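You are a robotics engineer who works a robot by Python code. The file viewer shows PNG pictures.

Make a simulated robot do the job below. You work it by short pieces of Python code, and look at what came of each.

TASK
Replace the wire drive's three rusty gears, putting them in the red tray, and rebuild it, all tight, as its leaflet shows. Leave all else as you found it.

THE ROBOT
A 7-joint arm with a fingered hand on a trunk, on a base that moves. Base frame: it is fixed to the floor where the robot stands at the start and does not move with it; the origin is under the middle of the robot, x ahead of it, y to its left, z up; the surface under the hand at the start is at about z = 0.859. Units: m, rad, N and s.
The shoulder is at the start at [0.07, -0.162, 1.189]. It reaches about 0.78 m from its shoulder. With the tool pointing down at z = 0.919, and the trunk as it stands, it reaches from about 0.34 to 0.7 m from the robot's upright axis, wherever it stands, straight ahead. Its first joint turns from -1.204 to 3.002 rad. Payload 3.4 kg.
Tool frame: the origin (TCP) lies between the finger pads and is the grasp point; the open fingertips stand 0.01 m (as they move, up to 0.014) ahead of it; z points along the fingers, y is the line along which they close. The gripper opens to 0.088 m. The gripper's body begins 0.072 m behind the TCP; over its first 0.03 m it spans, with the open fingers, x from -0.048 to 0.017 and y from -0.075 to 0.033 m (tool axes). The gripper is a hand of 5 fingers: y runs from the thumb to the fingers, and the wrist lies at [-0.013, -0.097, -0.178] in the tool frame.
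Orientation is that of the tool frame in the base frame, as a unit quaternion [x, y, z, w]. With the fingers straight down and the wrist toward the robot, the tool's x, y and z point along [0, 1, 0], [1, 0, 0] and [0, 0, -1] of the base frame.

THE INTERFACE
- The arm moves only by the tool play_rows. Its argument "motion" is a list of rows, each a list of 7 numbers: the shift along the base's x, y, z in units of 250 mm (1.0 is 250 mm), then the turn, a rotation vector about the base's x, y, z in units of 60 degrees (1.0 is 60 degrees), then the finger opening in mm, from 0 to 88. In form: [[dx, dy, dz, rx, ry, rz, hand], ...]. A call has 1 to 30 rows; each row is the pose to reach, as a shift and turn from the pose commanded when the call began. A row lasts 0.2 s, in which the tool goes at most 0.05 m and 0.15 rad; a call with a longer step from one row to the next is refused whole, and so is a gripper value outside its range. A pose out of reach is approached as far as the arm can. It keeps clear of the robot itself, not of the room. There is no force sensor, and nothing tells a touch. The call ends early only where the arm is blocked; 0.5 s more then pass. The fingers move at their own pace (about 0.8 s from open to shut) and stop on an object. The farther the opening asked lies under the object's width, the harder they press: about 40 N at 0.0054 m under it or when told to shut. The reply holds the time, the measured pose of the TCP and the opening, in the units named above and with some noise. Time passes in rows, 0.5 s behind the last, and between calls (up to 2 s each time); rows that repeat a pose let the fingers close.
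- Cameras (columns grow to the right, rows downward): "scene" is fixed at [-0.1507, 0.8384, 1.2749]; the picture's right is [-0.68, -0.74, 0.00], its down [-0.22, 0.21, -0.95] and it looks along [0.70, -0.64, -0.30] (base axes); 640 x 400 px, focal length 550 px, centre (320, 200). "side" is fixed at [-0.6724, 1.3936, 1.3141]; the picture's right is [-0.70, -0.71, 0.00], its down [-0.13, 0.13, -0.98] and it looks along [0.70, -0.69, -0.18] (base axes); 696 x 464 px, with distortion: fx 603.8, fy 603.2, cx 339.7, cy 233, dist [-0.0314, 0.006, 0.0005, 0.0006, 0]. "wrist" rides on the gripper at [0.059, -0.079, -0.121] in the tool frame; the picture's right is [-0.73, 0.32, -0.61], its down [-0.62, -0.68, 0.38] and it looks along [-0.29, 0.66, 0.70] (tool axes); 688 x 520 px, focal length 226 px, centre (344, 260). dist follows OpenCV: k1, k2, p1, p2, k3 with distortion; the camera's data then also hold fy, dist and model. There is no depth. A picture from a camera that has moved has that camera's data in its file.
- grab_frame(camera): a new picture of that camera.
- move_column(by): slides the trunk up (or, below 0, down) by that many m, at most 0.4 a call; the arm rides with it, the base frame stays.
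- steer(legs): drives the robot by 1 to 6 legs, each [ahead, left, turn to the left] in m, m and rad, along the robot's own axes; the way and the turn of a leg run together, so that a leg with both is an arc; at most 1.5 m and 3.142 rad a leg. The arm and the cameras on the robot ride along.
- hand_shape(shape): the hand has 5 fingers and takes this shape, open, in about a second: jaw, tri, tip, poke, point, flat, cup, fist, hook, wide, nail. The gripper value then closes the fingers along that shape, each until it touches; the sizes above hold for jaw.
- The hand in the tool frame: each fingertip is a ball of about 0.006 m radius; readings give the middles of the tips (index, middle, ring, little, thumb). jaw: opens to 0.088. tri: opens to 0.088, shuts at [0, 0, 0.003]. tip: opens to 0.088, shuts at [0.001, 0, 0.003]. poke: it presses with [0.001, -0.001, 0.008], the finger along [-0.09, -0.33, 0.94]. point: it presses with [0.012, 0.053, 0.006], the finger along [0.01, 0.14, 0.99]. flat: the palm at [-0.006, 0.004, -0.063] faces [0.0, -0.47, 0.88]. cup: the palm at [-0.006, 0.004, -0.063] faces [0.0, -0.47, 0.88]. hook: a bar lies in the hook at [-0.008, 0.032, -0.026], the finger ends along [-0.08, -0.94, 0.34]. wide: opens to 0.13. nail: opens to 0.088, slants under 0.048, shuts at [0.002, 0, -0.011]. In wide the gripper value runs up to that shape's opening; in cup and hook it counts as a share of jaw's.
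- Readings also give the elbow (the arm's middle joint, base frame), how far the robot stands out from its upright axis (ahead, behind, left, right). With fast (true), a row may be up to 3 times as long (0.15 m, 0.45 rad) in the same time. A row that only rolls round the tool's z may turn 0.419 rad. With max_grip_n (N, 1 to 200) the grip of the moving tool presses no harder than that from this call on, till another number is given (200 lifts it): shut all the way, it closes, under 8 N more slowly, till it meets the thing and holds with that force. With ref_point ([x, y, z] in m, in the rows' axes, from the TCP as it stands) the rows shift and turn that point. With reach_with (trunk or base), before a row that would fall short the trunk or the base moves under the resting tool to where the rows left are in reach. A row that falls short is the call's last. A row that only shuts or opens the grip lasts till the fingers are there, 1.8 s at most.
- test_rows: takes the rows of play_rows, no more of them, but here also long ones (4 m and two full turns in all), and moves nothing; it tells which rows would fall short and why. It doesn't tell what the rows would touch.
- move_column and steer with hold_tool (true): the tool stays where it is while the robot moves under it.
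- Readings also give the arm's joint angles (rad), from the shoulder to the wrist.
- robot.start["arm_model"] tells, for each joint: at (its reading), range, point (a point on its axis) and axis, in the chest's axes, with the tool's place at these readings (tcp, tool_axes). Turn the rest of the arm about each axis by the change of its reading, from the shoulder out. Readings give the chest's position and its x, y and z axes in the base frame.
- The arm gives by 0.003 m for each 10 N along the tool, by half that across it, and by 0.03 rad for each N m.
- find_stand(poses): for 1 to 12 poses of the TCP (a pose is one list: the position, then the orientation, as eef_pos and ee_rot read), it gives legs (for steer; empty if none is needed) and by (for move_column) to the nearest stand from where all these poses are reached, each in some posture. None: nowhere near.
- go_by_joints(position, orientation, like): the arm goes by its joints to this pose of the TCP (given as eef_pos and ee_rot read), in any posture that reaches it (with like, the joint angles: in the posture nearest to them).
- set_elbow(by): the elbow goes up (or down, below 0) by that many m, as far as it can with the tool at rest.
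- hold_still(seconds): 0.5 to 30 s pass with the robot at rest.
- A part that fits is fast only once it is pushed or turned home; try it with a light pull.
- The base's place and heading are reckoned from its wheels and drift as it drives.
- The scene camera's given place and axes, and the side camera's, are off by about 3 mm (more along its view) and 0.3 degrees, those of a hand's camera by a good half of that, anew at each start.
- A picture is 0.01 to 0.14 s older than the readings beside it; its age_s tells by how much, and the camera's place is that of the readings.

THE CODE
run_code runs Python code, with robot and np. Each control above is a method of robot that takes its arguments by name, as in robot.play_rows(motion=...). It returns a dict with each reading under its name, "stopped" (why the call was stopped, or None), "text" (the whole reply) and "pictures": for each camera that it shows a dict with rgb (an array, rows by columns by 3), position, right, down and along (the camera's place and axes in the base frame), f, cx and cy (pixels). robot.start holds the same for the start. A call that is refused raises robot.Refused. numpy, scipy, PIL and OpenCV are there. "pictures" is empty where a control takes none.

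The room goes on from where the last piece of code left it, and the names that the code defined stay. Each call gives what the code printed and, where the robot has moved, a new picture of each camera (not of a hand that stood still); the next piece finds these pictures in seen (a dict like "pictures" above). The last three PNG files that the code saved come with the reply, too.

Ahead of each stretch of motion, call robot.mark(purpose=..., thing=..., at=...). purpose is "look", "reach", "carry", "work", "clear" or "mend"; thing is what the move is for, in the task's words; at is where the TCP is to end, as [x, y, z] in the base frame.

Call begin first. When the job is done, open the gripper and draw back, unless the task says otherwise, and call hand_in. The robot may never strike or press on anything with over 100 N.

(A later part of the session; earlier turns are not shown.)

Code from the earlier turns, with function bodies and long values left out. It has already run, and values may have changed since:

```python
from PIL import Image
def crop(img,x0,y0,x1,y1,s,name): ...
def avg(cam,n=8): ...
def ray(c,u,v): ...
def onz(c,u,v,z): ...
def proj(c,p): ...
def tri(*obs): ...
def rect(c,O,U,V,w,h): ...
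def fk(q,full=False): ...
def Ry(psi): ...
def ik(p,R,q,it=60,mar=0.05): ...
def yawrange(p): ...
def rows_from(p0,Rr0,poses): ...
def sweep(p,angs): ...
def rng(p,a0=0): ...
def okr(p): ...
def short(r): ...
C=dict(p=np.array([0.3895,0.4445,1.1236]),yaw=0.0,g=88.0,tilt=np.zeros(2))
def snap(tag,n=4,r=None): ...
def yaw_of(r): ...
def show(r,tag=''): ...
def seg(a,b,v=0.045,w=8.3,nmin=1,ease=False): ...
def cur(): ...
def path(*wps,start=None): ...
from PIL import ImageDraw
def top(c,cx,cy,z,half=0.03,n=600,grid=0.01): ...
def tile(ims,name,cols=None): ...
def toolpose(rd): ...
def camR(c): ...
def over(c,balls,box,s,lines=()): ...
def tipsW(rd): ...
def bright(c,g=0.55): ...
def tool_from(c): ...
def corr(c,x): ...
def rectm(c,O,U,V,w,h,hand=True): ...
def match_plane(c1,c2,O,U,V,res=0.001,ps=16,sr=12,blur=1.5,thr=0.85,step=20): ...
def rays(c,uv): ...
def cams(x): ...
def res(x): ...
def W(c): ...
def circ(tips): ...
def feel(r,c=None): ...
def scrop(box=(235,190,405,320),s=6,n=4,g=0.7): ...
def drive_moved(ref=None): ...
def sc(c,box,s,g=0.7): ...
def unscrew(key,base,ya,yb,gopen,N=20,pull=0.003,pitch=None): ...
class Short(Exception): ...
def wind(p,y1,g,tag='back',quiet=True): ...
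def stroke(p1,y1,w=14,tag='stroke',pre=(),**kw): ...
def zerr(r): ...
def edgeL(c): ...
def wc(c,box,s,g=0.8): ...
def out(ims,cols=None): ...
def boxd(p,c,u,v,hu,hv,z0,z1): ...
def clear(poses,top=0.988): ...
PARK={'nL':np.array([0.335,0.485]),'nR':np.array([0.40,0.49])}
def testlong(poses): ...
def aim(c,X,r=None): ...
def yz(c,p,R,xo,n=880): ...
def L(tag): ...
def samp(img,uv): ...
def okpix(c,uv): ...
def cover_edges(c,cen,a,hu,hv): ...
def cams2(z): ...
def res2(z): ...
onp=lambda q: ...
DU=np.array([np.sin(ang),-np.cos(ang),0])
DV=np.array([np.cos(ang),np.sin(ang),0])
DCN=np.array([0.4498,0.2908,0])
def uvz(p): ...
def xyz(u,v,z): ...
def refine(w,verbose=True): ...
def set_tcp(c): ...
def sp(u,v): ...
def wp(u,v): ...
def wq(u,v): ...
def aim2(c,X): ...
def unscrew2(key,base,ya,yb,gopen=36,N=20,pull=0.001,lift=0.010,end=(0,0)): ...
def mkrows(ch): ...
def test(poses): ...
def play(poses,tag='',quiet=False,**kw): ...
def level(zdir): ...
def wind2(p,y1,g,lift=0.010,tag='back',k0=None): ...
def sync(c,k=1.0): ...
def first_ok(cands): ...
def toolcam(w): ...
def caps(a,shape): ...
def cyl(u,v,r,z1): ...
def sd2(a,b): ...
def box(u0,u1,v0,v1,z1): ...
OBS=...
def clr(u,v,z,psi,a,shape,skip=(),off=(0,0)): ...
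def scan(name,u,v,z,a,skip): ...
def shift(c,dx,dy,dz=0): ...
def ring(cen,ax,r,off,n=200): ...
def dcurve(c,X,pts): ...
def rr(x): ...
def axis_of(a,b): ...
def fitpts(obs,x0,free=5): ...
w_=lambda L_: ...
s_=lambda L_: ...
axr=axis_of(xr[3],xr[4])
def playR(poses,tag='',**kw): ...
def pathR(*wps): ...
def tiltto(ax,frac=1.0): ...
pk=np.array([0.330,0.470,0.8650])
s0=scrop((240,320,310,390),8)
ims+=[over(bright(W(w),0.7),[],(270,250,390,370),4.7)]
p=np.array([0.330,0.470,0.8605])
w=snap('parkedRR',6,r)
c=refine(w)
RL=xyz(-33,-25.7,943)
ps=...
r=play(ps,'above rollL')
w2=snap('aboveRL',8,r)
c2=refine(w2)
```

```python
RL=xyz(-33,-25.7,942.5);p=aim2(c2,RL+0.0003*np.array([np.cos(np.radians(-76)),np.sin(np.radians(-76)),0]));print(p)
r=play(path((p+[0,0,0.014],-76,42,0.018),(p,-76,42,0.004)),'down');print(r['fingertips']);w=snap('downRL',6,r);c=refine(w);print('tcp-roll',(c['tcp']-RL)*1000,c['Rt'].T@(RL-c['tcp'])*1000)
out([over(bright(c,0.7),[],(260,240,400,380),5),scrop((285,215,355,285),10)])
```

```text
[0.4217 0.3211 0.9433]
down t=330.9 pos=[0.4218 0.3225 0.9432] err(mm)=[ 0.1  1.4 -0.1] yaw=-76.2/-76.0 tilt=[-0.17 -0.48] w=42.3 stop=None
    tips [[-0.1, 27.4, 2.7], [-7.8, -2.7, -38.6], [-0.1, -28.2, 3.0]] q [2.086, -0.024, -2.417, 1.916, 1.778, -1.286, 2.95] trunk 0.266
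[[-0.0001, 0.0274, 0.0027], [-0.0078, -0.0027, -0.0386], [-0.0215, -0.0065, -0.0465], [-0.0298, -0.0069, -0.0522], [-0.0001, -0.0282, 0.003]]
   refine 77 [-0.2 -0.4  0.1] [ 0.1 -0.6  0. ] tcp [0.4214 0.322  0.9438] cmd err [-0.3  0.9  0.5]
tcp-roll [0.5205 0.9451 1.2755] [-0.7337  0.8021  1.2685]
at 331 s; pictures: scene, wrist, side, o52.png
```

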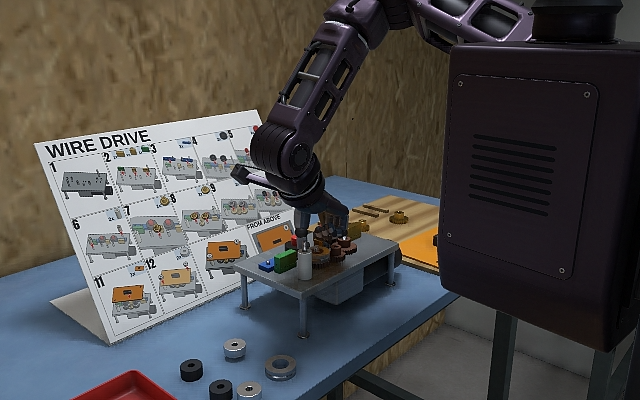

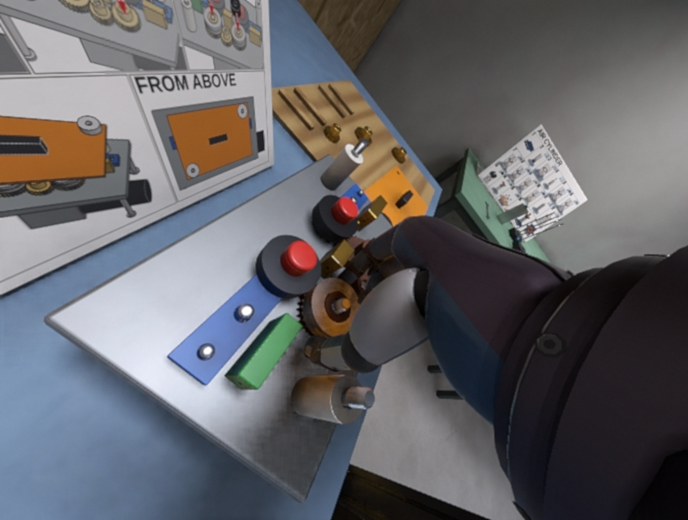

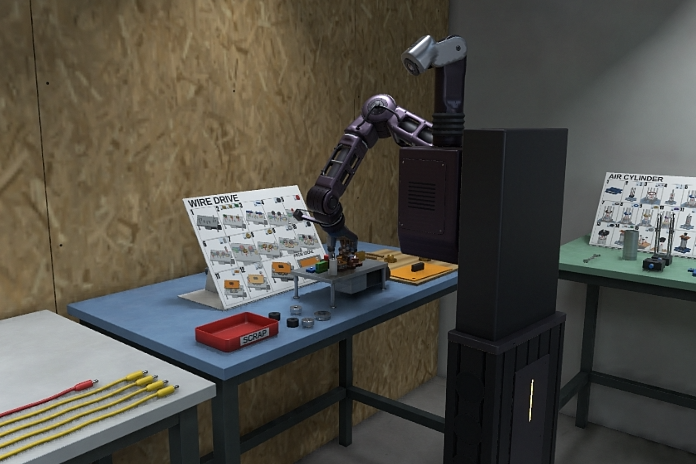

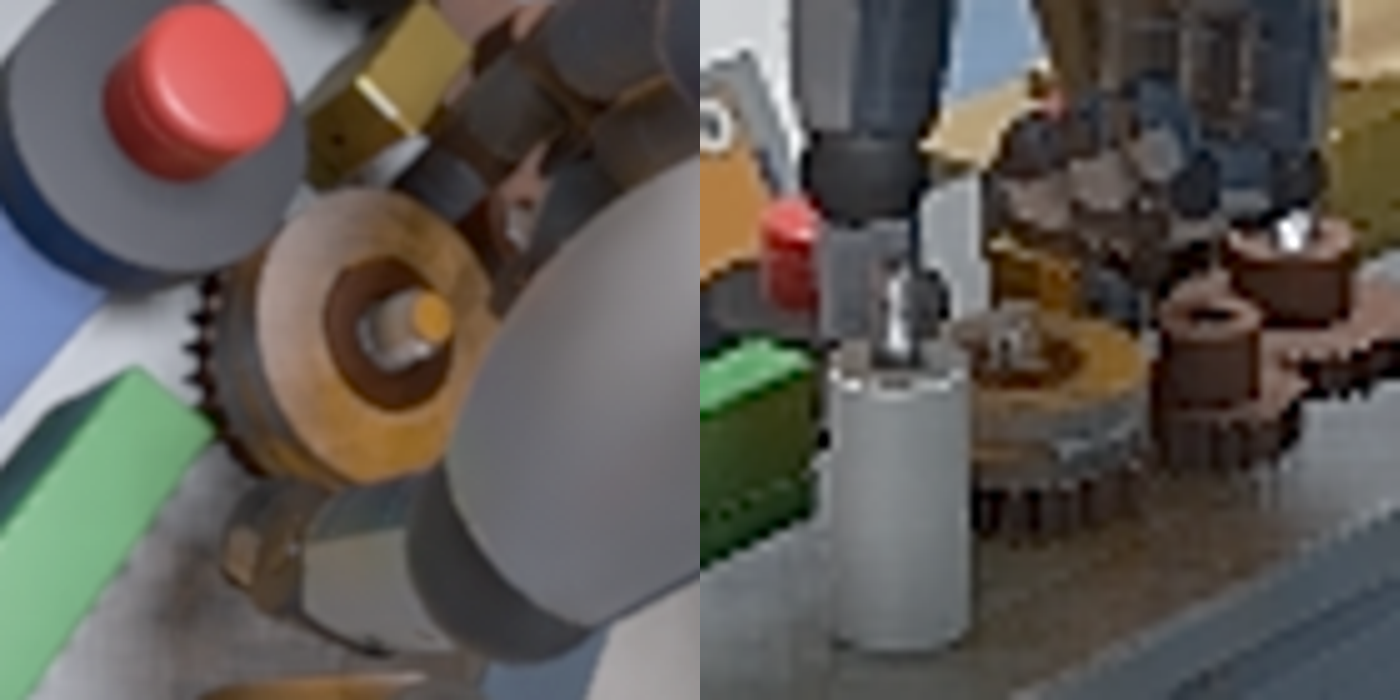

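```python
robot.mark(purpose="carry",thing="left drive roll",at=list(xyz(88,-42,935)))
p=C['p']+[-0.0006,-0.0006,-0.0009]
r=play([(p,-76,42),(p,-76,0)],'grip',max_grip_n=7);print(r['fingertips']);w=snap('gripRL',4,r)
ims=[over(bright(W(w),0.7),[],(270,250,390,370),4.7)]
r=play(path((p+[0,0,0.014],-76,0,0.0025)),'lift');print(r['fingertips']);w=snap('liftRL',4,r)
ims+=[over(bright(W(w),0.7),[],(270,250,390,370),4.7),scrop((285,210,355,280),8)];out(ims)
```

```text
grip t=332.1 pos=[0.4208 0.3222 0.9409] err(mm)=[-0.3  1.7 -1.5] yaw=-76.2/-76.0 tilt=[-0.19 -0.37] w=35.3 stop=None
    tips [[0.0, 22.8, 3.6], [-7.1, -3.1, -43.4], [-0.2, -24.3, 1.8]] q [2.084, -0.024, -2.419, 1.918, 1.775, -1.285, 2.953] trunk 0.266
[[0.0, 0.0228, 0.0036], [-0.0071, -0.0031, -0.0434], [-0.0206, -0.0057, -0.0507], [-0.0303, -0.0074, -0.0554], [-0.0002, -0.0243, 0.0018]]
lift t=333.7 pos=[0.421  0.3222 0.9573] err(mm)=[-0.1  1.7  0.9] yaw=-76.2/-76.0 tilt=[-0.17 -0.48] w=35.0 stop=None
    tips [[0.0, 22.8, 3.6], [-7.3, -1.7, -49.5], [-0.2, -24.3, 1.8]] q [2.117, -0.007, -2.398, 1.927, 1.799, -1.304, 2.929] trunk 0.266
[[0.0, 0.0228, 0.0036], [-0.0073, -0.0017, -0.0495], [-0.0218, -0.0036, -0.0548], [-0.0305, -0.0037, -0.0589], [-0.0002, -0.0243, 0.0018]]
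at 334 s; pictures: scene, wrist, side, o53.png
```

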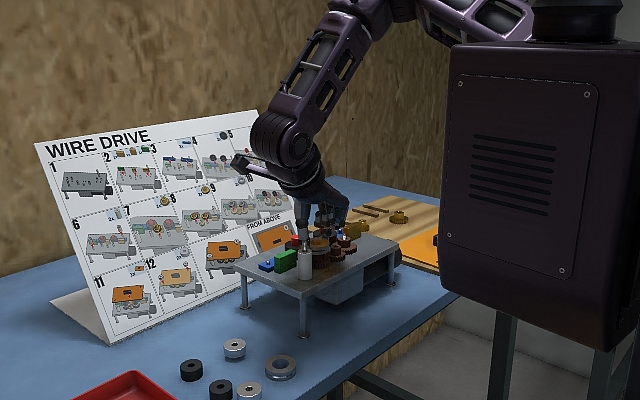

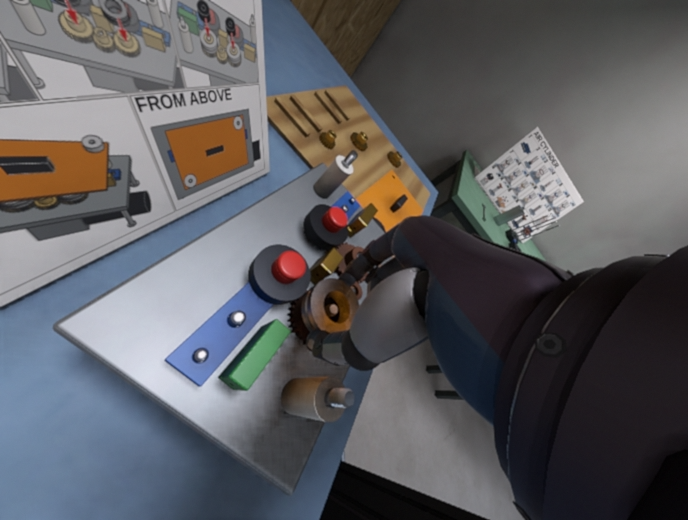

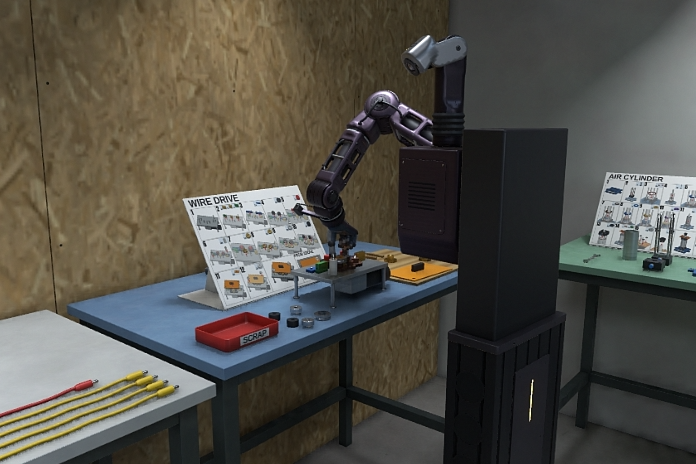

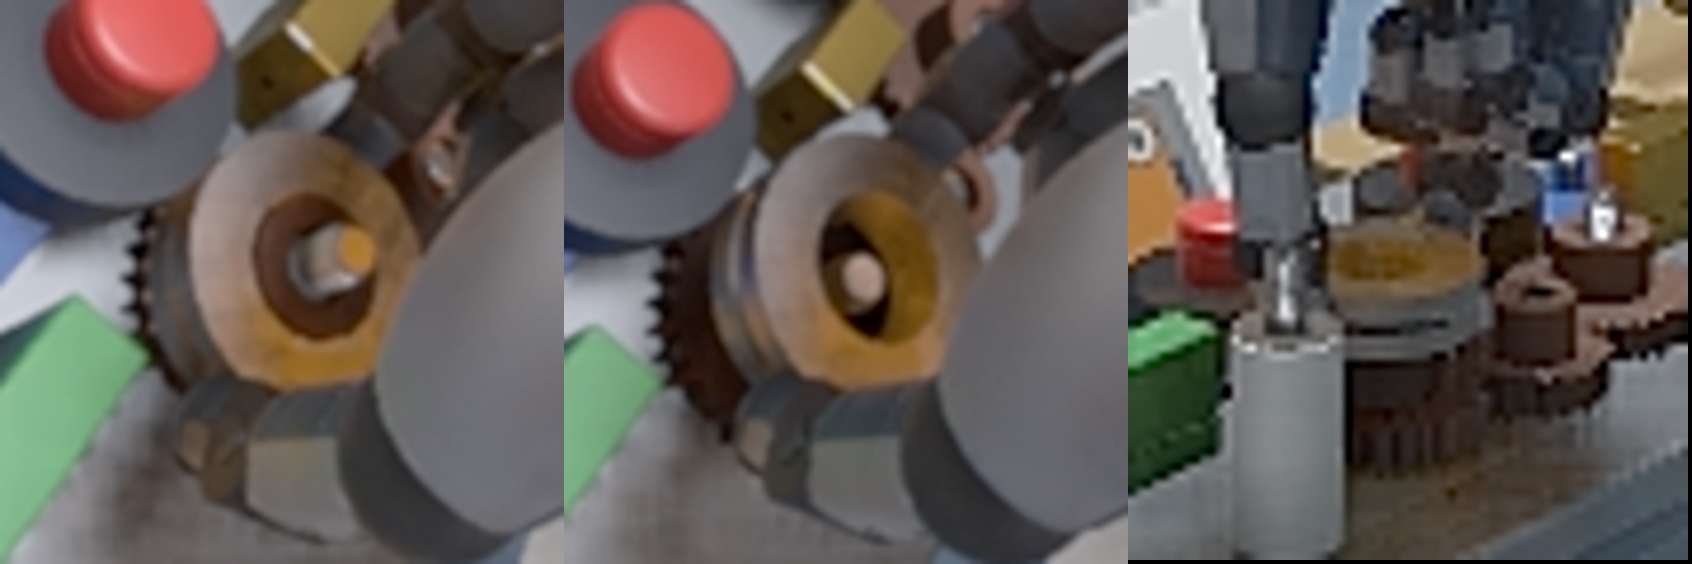

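```python
print(OBS.keys())
w=snap('chk0'); c=refine(w)
out([Image.fromarray(bright(w,0.7)['rgb']), scrop(s=4)],2)
Image.fromarray(avg('scene')['rgb']).resize((1280,800),Image.BICUBIC).save('sc_full.png')
print(xyz(88,-42,925), xyz(80,-45,925), xyz(-80,-45,925))
```

```text
dict_keys(['prL', 'prR', 'capL', 'capR', 'gC', 'gR', 'gL', 'spL', 'stL', 'spR', 'stR', 'shL', 'shR', 'pin', 'rollL', 'rollR', 'hubL', 'hubR'])
   refine 93 [-0.2 -1.2 -0.6] [-1.1 -0.9  0.5] tcp [0.4217 0.3214 0.9573] cmd err [0.6 0.9 0.9]
[0.4169 0.199  0.925 ] [0.4131 0.2067 0.925 ] [0.397  0.3659 0.925 ]
at 334 s; pictures: o54.png, sc_full.png
```

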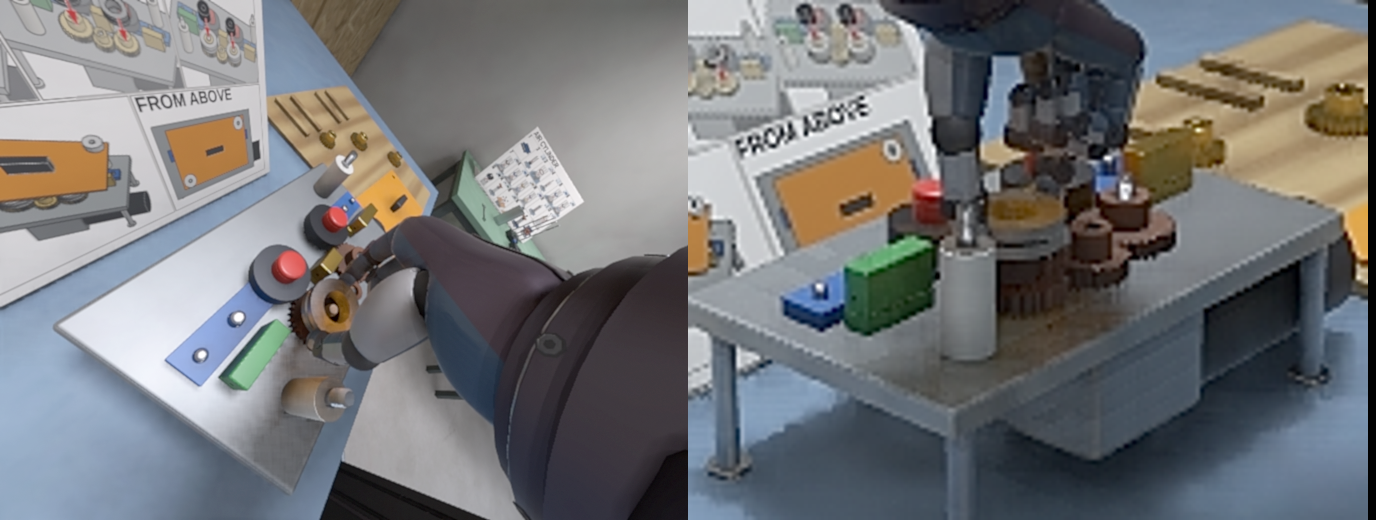

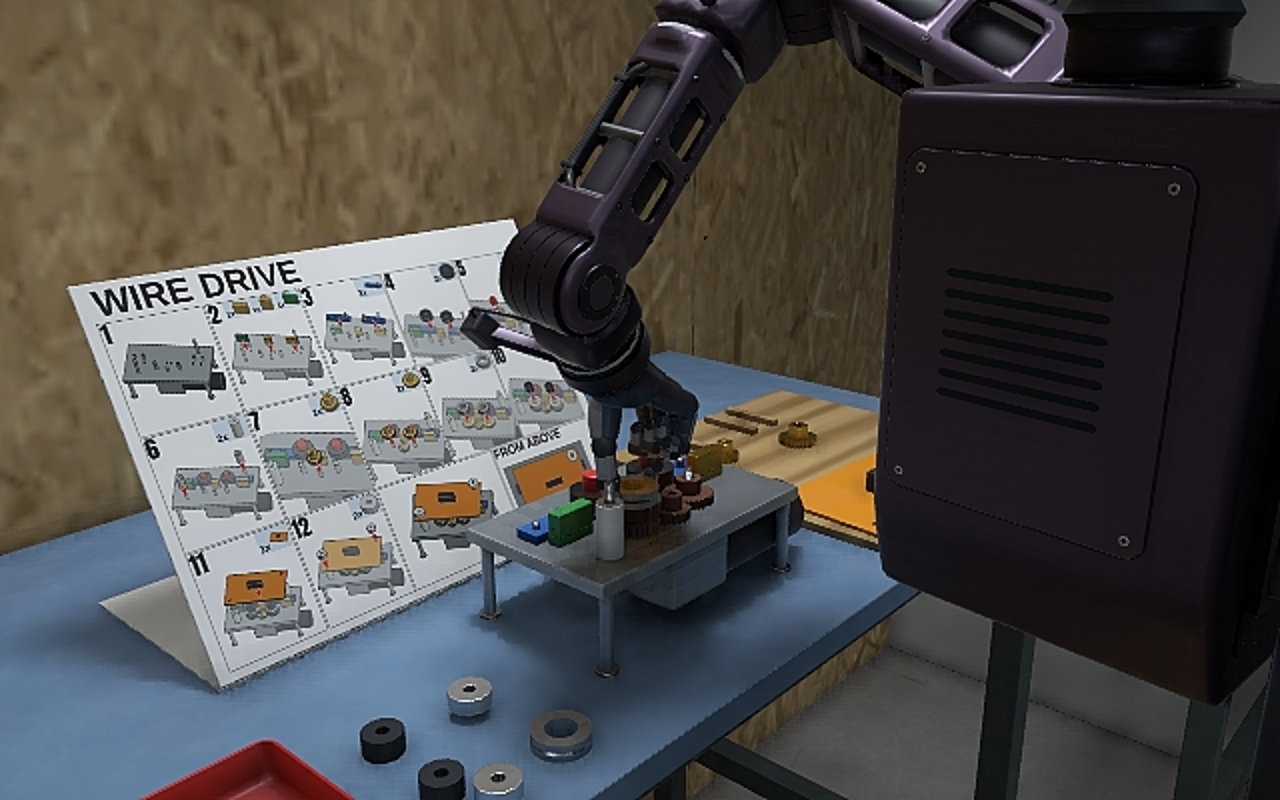

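```python
pr=xyz(88,-42,925); PARK['rL']=pr[:2].copy()
p0=C['p'].copy()
robot.mark(purpose='carry',thing='left drive roll',at=[float(pr[0]),float(pr[1]),0.935])
a=p0+[0,0,0.006];b=p0+[0,0,0.014]
mid=np.array([pr[0],pr[1]+0.012,0.971]);e1=np.array([pr[0],pr[1]+0.002,0.962]);e2=np.array([pr[0],pr[1],0.950]);e3=np.array([pr[0],pr[1],0.940])
ps=path((a,-76,0),(b,-76,0),(b+[-0.001,-0.010,0.002],-76,0),(mid,-76,0,0.025),(e1,-76,0),(e2,-76,0),(e3,-76,0))
print(len(ps),test(ps))
r=play(ps,'carry rL',max_grip_n=7)
w=snap('rLdown',r=r); c=refine(w)
out([Image.fromarray(bright(w,0.7)['rgb']), scrop(s=4)],2)
```

```text
10 None
carry rL t=336.2 pos=[0.4171 0.1988 0.9382] err(mm)=[ 0.2 -0.2 -1.8] yaw=-76.2/-76.0 tilt=[-0.17 -0.48] w=35.0 stop=None
    tips [[0.0, 22.8, 3.6], [-7.3, -1.7, -49.5], [-0.2, -24.3, 1.8]] q [2.115, 0.346, -2.56, 2.14, 1.478, -1.288, 2.922] trunk 0.266
   refine 0 [0. 0. 0.] [0. 0. 0.] tcp [0.4164 0.199  0.94  ] cmd err [-0.4  0.   0. ]
at 336 s; pictures: scene, wrist, side, o55.png
```

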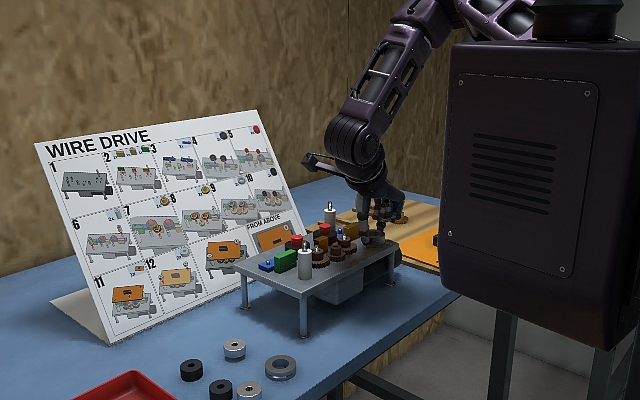

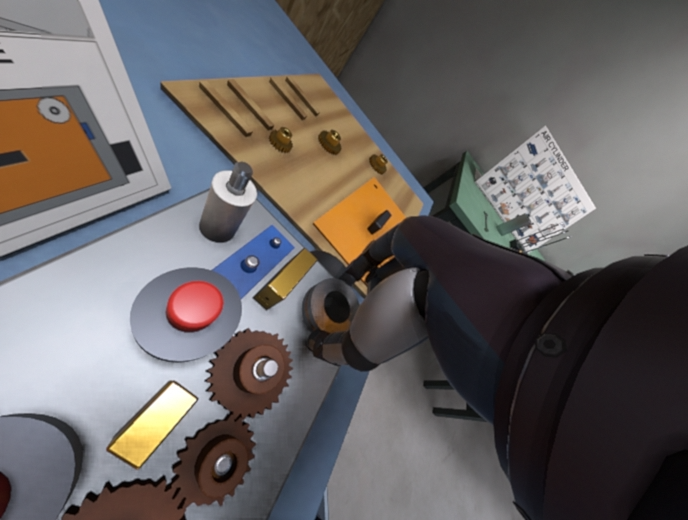

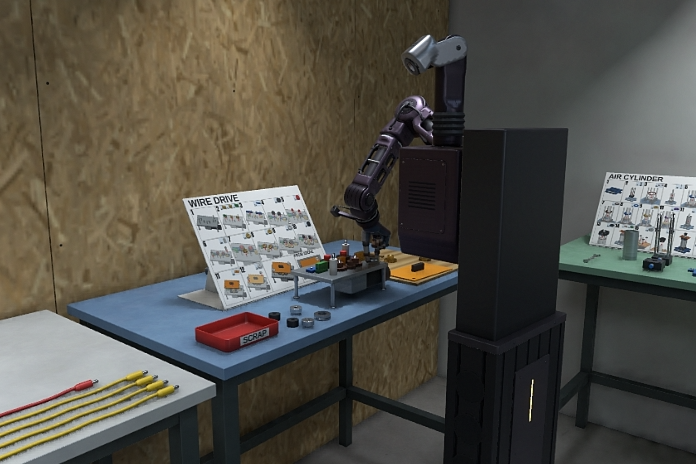

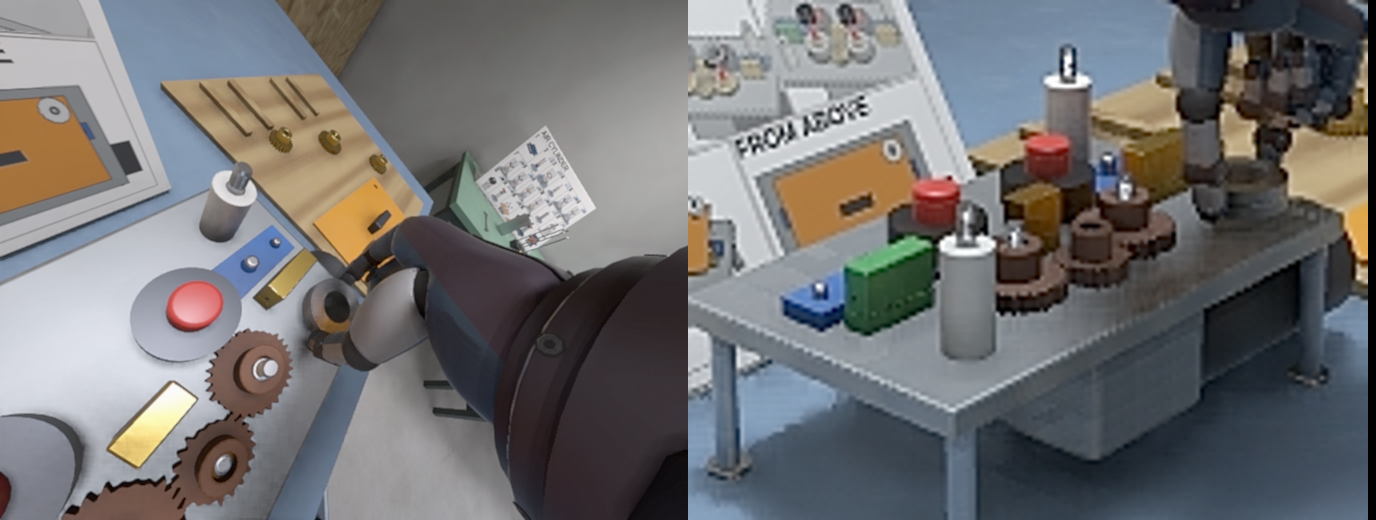

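```python
w=snap('rLdown2',n=12); c=refine(w)
im=Image.fromarray(bright(w,0.7)['rgb'])
out([im.crop((160,315,310,520)).resize((900,1230),Image.BICUBIC), top(bright(c,0.7),0.421,0.272,0.945,0.045,880)],2)
out([top(bright(c,0.7),0.421,0.272,0.933,0.045,880), im.crop((250,110,410,190)).resize((880,440),Image.BICUBIC)],2)
```

```text
refine 0 [0. 0. 0.] [0. 0. 0.] tcp [0.4164 0.199  0.94  ] cmd err [-0.4  0.   0. ]
at 336 s; pictures: o56.png, o57.png
```

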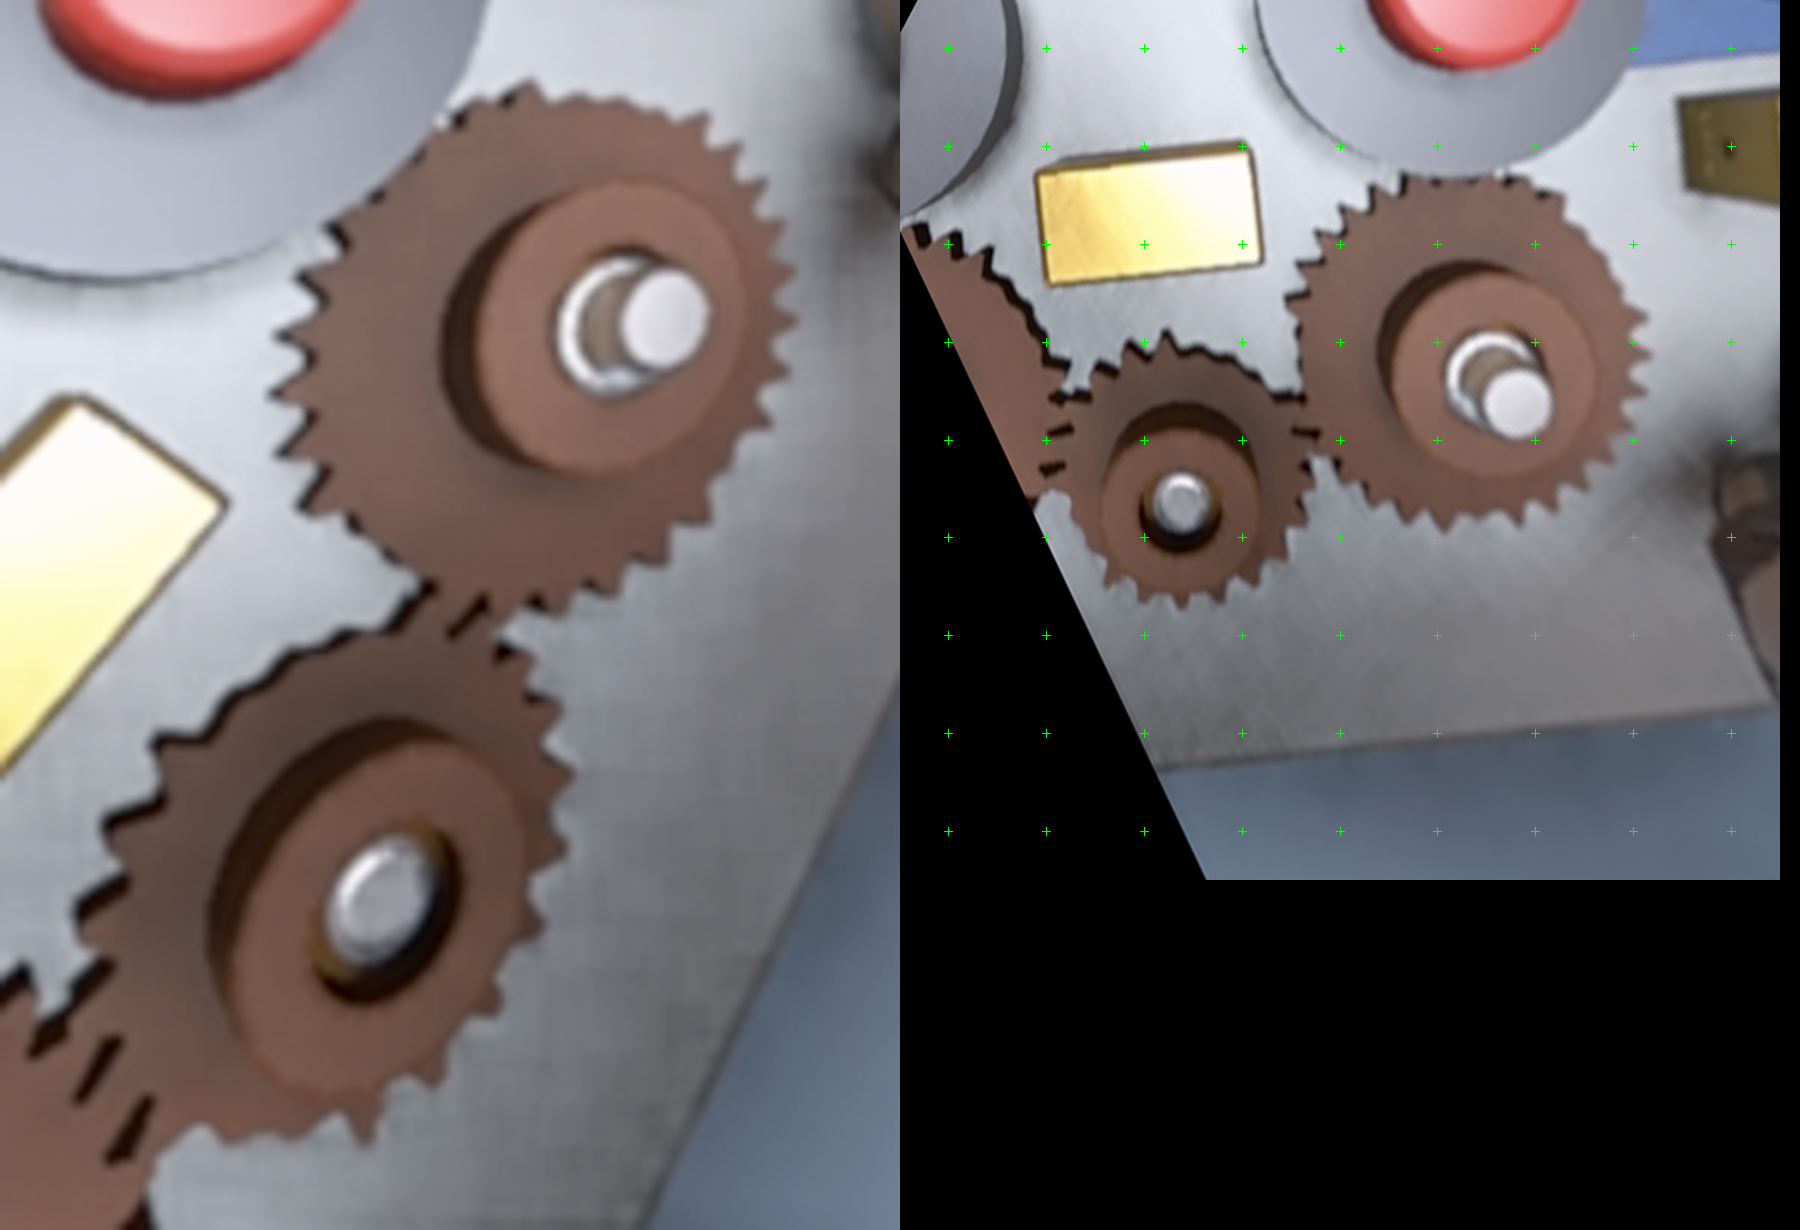

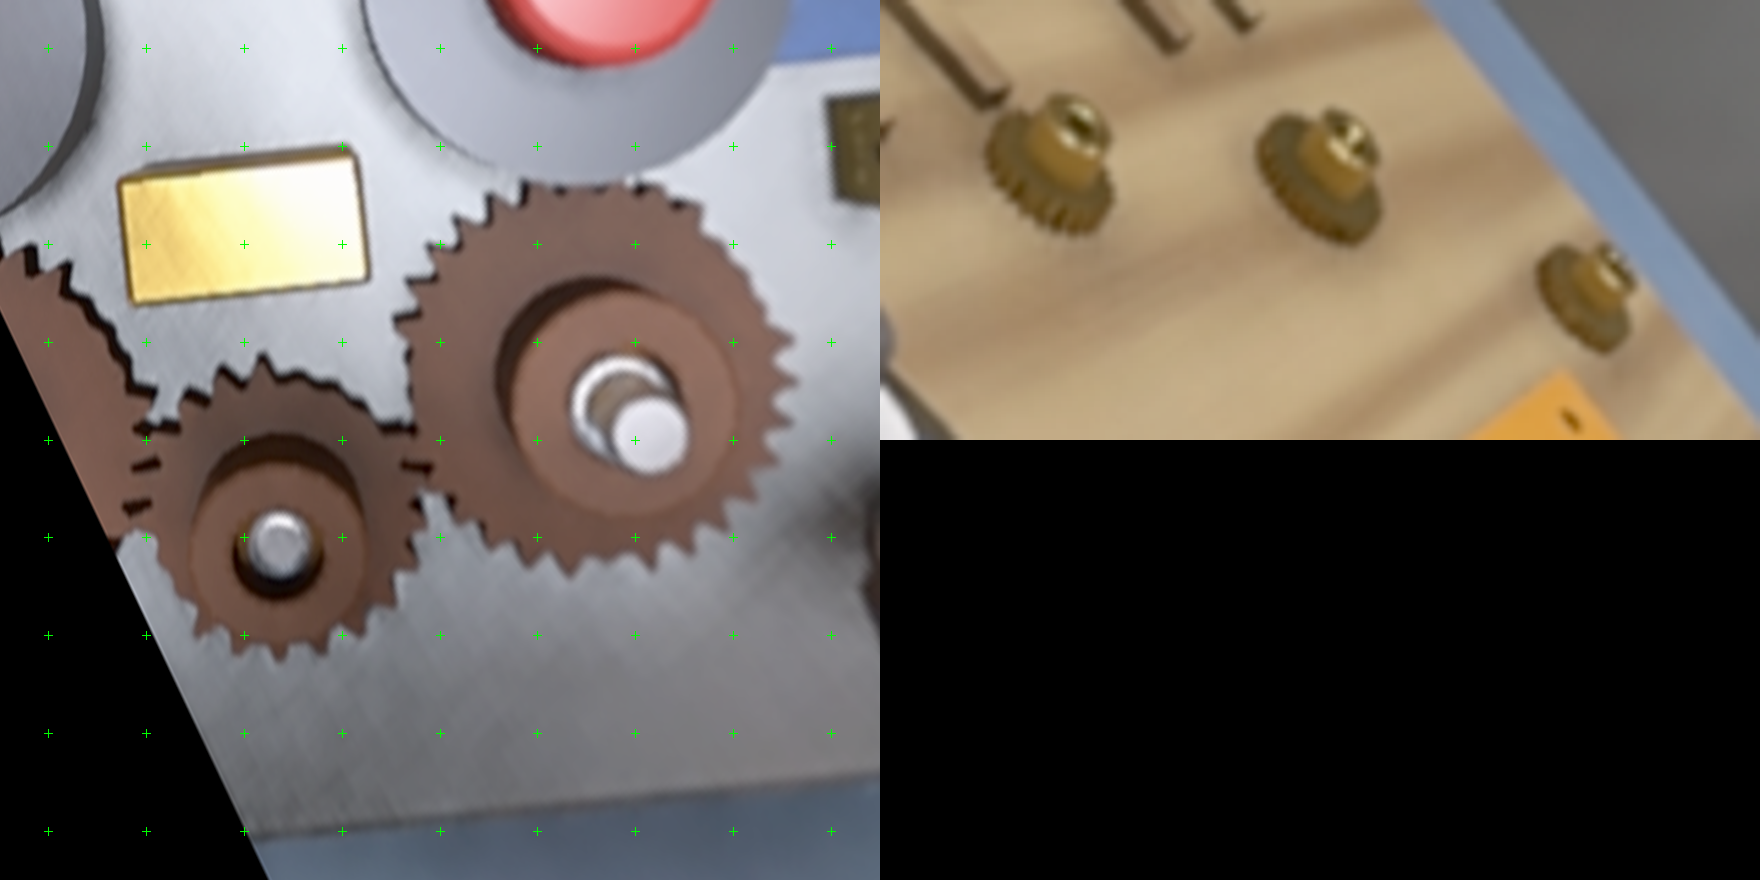

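```python
def cyl_(u,v,r,ztop):
    def f(Q):
        dr=np.hypot(Q[:,0]-u,Q[:,1]-v)-r;dz=Q[:,2]-ztop
        return np.where((dr>0)&(dz>0),np.hypot(dr,dz),np.maximum(dr,dz))
    return f
OBS['park']=cyl_(88,-42,20.2,937)
def table(u,v,z,a,shape,skip):
    o=[]
    for psi in range(-110,200,5):
        d,k=clr(u,v,z,psi,a,shape,skip)
        if d>0.3:o.append(f'{psi}:{d}{k}')
    return ' '.join(o)
rolls=('rollL','rollR')
for sh,a in(('tri',17.5),('tip',19)):
    print(sh,'R',table(33,-25.7,944,a,sh,rolls+('hubR','shR')))
    print(sh,'L',table(-33,-25.7,944,a,sh,rolls+('hubL','shL','hubR')))
    print(sh,'L nopin',table(-33,-25.7,944,a,sh,rolls+('hubL','shL','hubR','pin')))
    print(sh,'P',table(0,-35.6,944,a-2,sh,rolls+('pin','hubR')))
    print(sh,'P alone',table(0,-35.6,944,a-2,sh,rolls+('pin','hubR','hubL')))
for P in([0.36,0.655,0.874],[0.345,0.69,0.874],[0.385,0.69,0.874],[0.36,0.72,0.874]):
    o=[]
    for y in(-40,-20,0,15,30,45,60,90,120):
        ps=path((C['p']+[0,0,0.08],-76,0),([0.38,0.5,1.02],(y-76)/2,0),([P[0],P[1],0.95],y,0),(P,y,0))
        o.append((y,'ok' if not test(ps) else '-'))
    print(P,o)
```

```text
tri R -105:0.7gC -100:2.4gC -95:4.3gC -90:3.2pin -85:2.0pin -55:1.0pin 150:0.6pin
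tri L 65:0.8gL 70:0.4gL 145:1.0gC 150:1.0prL
tri L nopin -110:3.2gL -105:3.8gL -100:4.7gL -95:6.1gL -90:4.4gC -85:2.3gC 65:0.8gL 70:0.4gL 145:1.0gC 150:1.0prL
tri P -110:0.8hubL -105:0.4hubL -100:0.4hubL 120:0.9hubL 125:2.0shR 130:3.3shR 135:4.8shR 140:4.7gC 145:3.2gC 150:1.8gC 155:0.7gC
tri P alone -110:1.4shL -105:0.7shL -100:0.6shL 115:0.6shR 120:1.1shR 125:2.0shR 130:3.3shR 135:4.8shR 140:4.7gC 145:3.2gC 150:1.8gC 155:0.7gC
tip R -100:2.0gC -95:3.9pin -90:2.3pin -85:1.0pin -45:1.6gR -40:2.2prR 75:0.6gC 80:3.0gC 85:1.4pin 135:2.2pin 140:3.9prR 145:2.1prR 150:0.4prR
tip L -80:1.6pin -75:2.3gC 45:2.4prL 50:0.9gL 95:0.7pin 150:0.4prL
tip L nopin -110:2.1gL -105:2.7gL -100:3.8gL -95:5.3gL -90:7.1gL -85:7.3gC -80:4.8gC -75:2.3gC 45:2.4prL 50:0.9gL 75:0.9gL 80:3.2gL 85:5.6gL 90:4.9spL 95:2.3spL 150:0.4prL
tip P -50:2.8shR -45:4.8gC -40:2.5gC 40:0.9gC 45:3.0hubL 50:1.0hubL 100:0.9hubL 125:1.0shR 130:2.4shR 135:4.1shR 140:4.3gC 145:2.5gC 150:1.0gC
tip P alone -90:0.4shR -50:2.8shR -45:4.8gC -40:2.5gC 40:0.9gC 45:3.1gC 50:3.8shL 55:1.2shL 95:2.0shL 100:1.0shR 125:1.0shR 130:2.4shR 135:4.1shR 140:4.3gC 145:2.5gC 150:1.0gC
[0.36, 0.655, 0.874] [(-40, '-'), (-20, '-'), (0, '-'), (15, '-'), (30, 'ok'), (45, 'ok'), (60, 'ok'), (90, 'ok'), (120, 'ok')]
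[0.345, 0.69, 0.874] [(-40, '-'), (-20, '-'), (0, '-'), (15, '-'), (30, '-'), (45, 'ok'), (60, 'ok'), (90, 'ok'), (120, '-')]
[0.385, 0.69, 0.874] [(-40, '-'), (-20, '-'), (0, '-'), (15, '-'), (30, '-'), (45, 'ok'), (60, 'ok'), (90, 'ok'), (120, '-')]
[0.36, 0.72, 0.874] [(-40, '-'), (-20, '-'), (0, '-'), (15, '-'), (30, '-'), (45, '-'), (60, '-'), (90, '-'), (120, '-')]
at 336 s; pictures: scene, wrist, side
```

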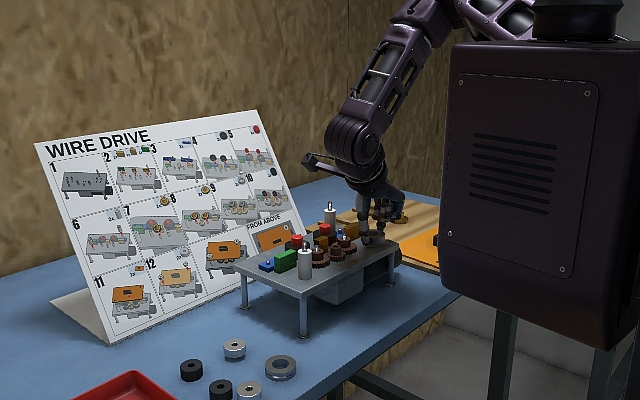

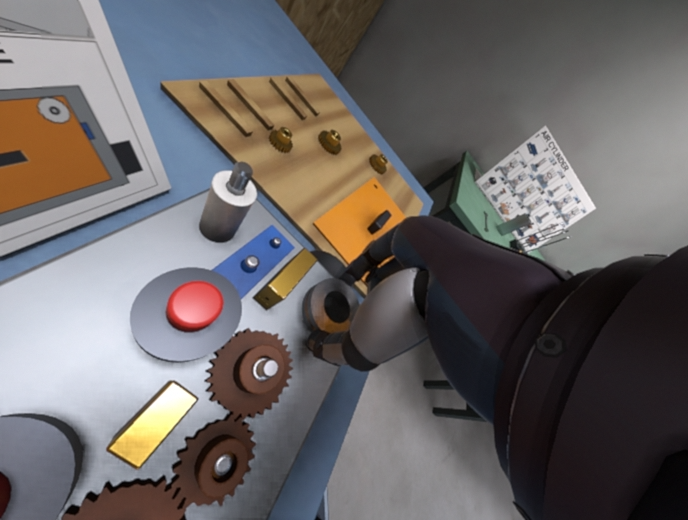

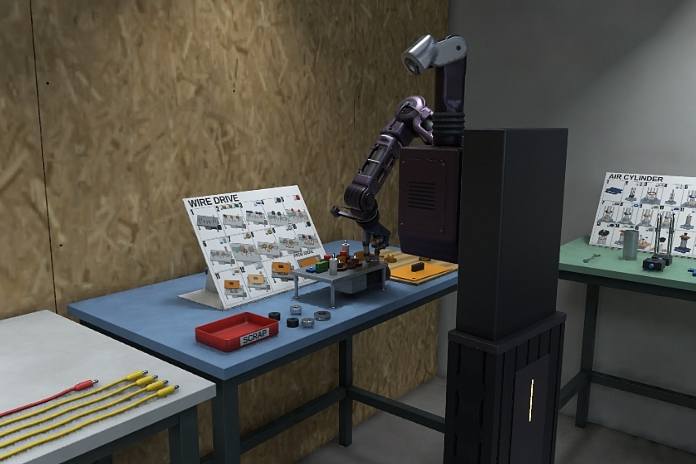

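```python
pr=np.array([*PARK['rL'],0.9345])
play([(pr+[0,0,0.002],-76,0),(pr,-76,0)],'set rL')
robot.mark(purpose='clear',thing='left drive roll',at=[float(pr[0]),float(pr[1]),0.962])
GR=np.array([0.4278,0.2559,0.9435])
play([(pr,-76,46)],'open',quiet=True)
robot.mark(purpose='reach',thing='right rusty gear',at=GR.tolist())
ps=path((pr+[0,0,0.012],-76,46),(pr+[0.001,0.008,0.030],-80,42),(GR+[-0.004,-0.022,0.028],-87,32),(GR+[0,-0.002,0.025],-94,26),(GR+[0,0,0.012],-95,26))
print(test(ps))
r=play(ps,'above gR')
w=snap('aboveGR',n=8,r=r); c=refine(w)
out([Image.fromarray(bright(w,0.7)['rgb']), scrop(s=4)],2)
out([top(bright(c,0.7),GR[0],GR[1],0.945,0.04,800)])
```

```text
set rL t=337.0 pos=[0.4155 0.1995 0.935 ] err(mm)=[-1.4  0.5  0.5] yaw=-76.2/-76.0 tilt=[-0.19 -0.37] w=35.3 stop=None
    tips [[0.0, 22.8, 3.6], [-7.3, -1.7, -49.5], [-0.2, -24.3, 1.8]] q [2.101, 0.342, -2.564, 2.135, 1.468, -1.285, 2.932] trunk 0.266
None
above gR t=339.6 pos=[0.4278 0.2571 0.9556] err(mm)=[0.  1.2 0.1] yaw=-95.3/-95.0 tilt=[-0.01 -0.23] w=25.2 stop=None
    tips [[0.4, 17.4, 2.6], [-7.5, -4.1, -40.0], [0.1, -16.7, 1.4]] q [2.107, 0.138, -2.492, 1.892, 1.89, -1.328, 3.011] trunk 0.266
   refine 0 [0. 0. 0.] [0. 0. 0.] tcp [0.4271 0.2565 0.954 ] cmd err [-0.7  0.6 -1.5]
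at 340 s; pictures: scene, wrist, side, o58.png, o59.png
```

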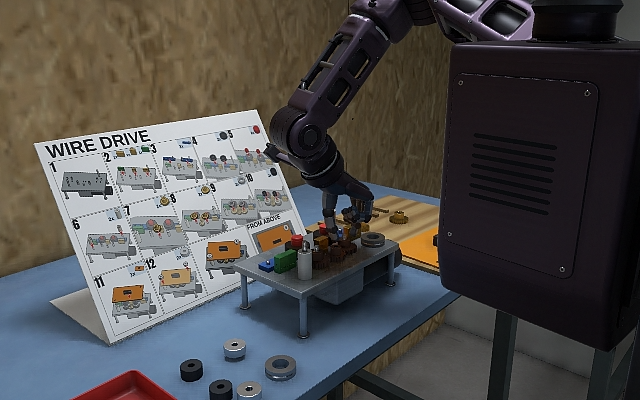

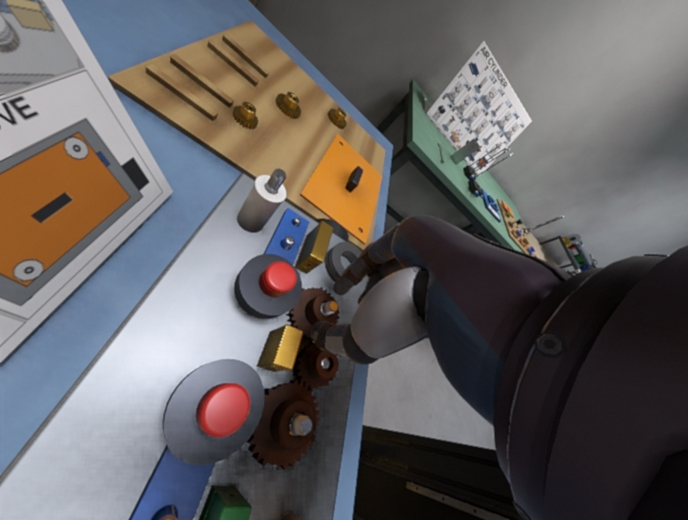

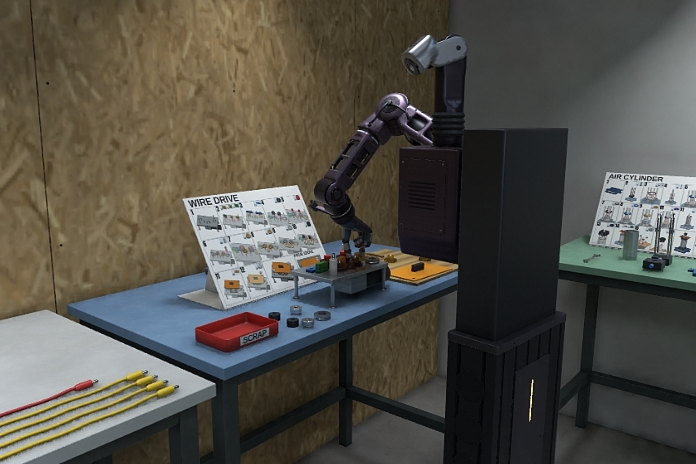

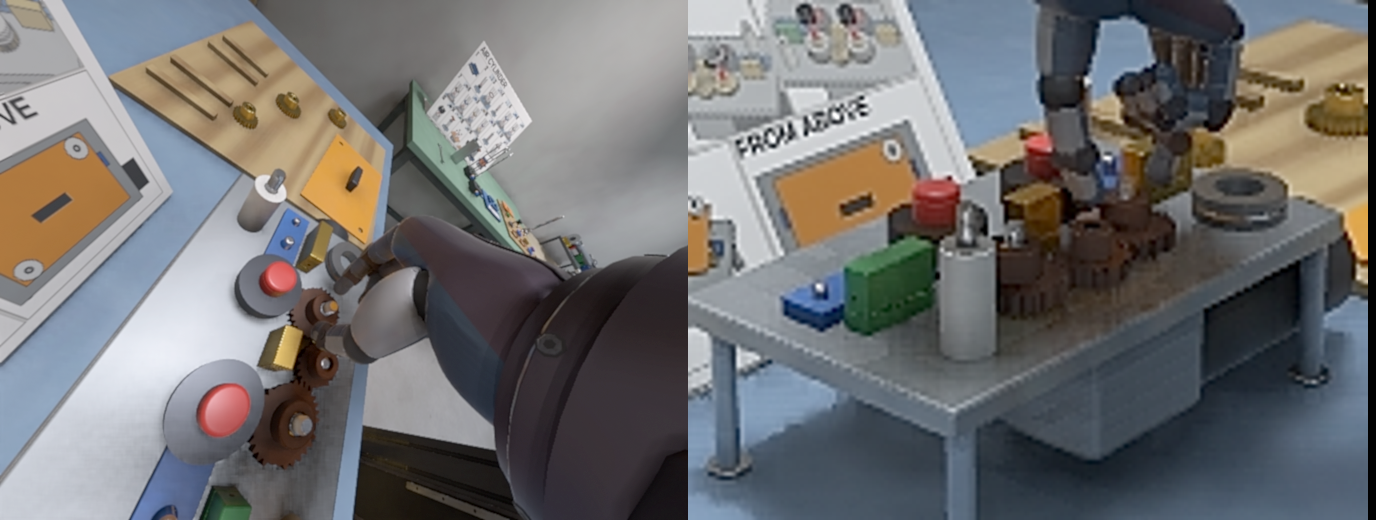

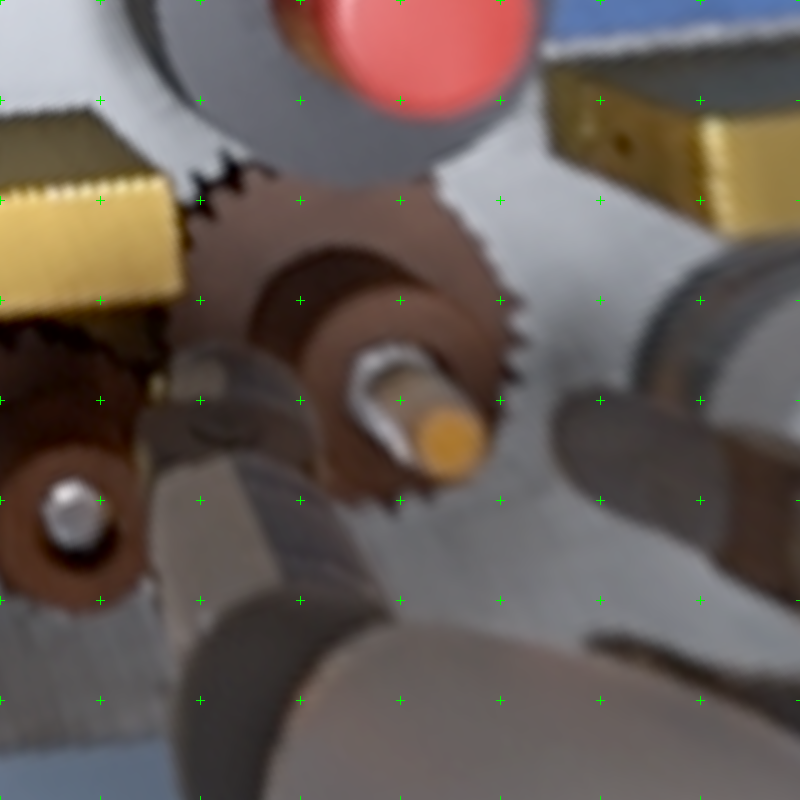

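```python
import cv2
from scipy.ndimage import map_coordinates, gaussian_filter
MP=dict(pLu=-33,pLv=15.6,pRu=33,pRv=15.6,pr=20,pz=946,cr=9,cz=958,sLu=-80,sLv=-45,sRu=80,sRv=45,sr=10,sz=966.5,u0=-120,u1=120,v0=-70,v1=70,tz=925,gv0=-10.4,gv1=0.4,gz=950,gc0=-10.7,gc1=10.7,gl0=-102,gl1=-62,gr0=62,gr1=102)
def XYZ(u,v,z):
    u,v,z=np.broadcast_arrays(np.asarray(u,float),np.asarray(v,float),np.asarray(z,float))
    return DCN+u[...,None]*DU/1000+v[...,None]*DV/1000+z[...,None]*np.array([0,0,0.001])
def model(m):
    P=[];T=[];N=[]
    def circ(n,u,v,r,z,k):
        t=np.arange(k)/k*2*np.pi;P.append(XYZ(u+r*np.cos(t),v+r*np.sin(t),z));T.append(-np.sin(t)[:,None]*DU+np.cos(t)[:,None]*DV);N.extend([n]*k)
    def line(n,a,b,z,k):
        s=(np.arange(k)+0.7)/(k+0.4);P.append(XYZ(a[0]+(b[0]-a[0])*s,a[1]+(b[1]-a[1])*s,z));d=(b[0]-a[0])*DU+(b[1]-a[1])*DV;T.append(np.tile(d/np.linalg.norm(d),(k,1)));N.extend([n]*k)
    for s in'LR':
        circ('pr'+s,m['p'+s+'u'],m['p'+s+'v'],m['pr'],m['pz'],60);circ('cap'+s,m['p'+s+'u'],m['p'+s+'v'],m['cr'],m['cz'],30);circ('sp'+s,m['s'+s+'u'],m['s'+s+'v'],m['sr'],m['sz'],30)
    def rec(n,u0,u1,v0,v1,z,ku,kv):
        line(n,(u0,v0),(u1,v0),z,ku);line(n,(u1,v0),(u1,v1),z,kv);line(n,(u1,v1),(u0,v1),z,ku);line(n,(u0,v1),(u0,v0),z,kv)
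    rec('plate',m['u0'],m['u1'],m['v0'],m['v1'],m['tz'],50,30)
    rec('gC',m['gc0'],m['gc1'],m['gv0'],m['gv1'],m['gz'],8,4);rec('gL',m['gl0'],m['gl1'],m['gv0'],m['gv1'],m['gz'],12,4);rec('gR',m['gr0'],m['gr1'],m['gv0'],m['gv1'],m['gz'],12,4)
    return np.vstack(P),np.vstack(T),np.array(N)
def dots(c,P,box=None,s=3,col=(0,255,0),g=0.7,extra=()):
    x0,y0,x1,y1=box or (0,0,688,520)
    im=Image.fromarray(bright(c,g)['rgb'][y0:y1,x0:x1]).resize((int((x1-x0)*s),int((y1-y0)*s)),Image.BICUBIC);d=ImageDraw.Draw(im)
    for Q,cl in [(P,col)]+list(extra):
        if Q is None or len(Q)==0: continue
        Q=np.asarray(Q)
        if Q.shape[1]==3: Q=Q[(Q-c['position'])@c['along']>0.01];Q=proj(c,Q)
        for u,v in (Q-[x0,y0])*s: d.ellipse([u-1,v-1,u+1,v+1],fill=cl)
    return im
P_,T_,N_=model(MP)
c1=refine(L('aboveRL'));c2=refine(L('aboveKL'))
out([dots(c1,P_,(40,130,420,510),4)]);out([dots(c2,P_,(40,130,420,510),4)])
```

```text
refine 112 [ 0.1 -0.6 -0.3] [-0.5 -0.2  0.4] tcp [0.4202 0.3207 0.9742] cmd err [-0.7 -0.4 -0.8]
   refine 147 [-0.3 -0.9  0. ] [ 0.   0.5 -0. ] tcp [0.4219 0.3209 0.9831] cmd err [ 1.  -0.1 -0.9]
at 340 s; pictures: o60.png, o61.png
```

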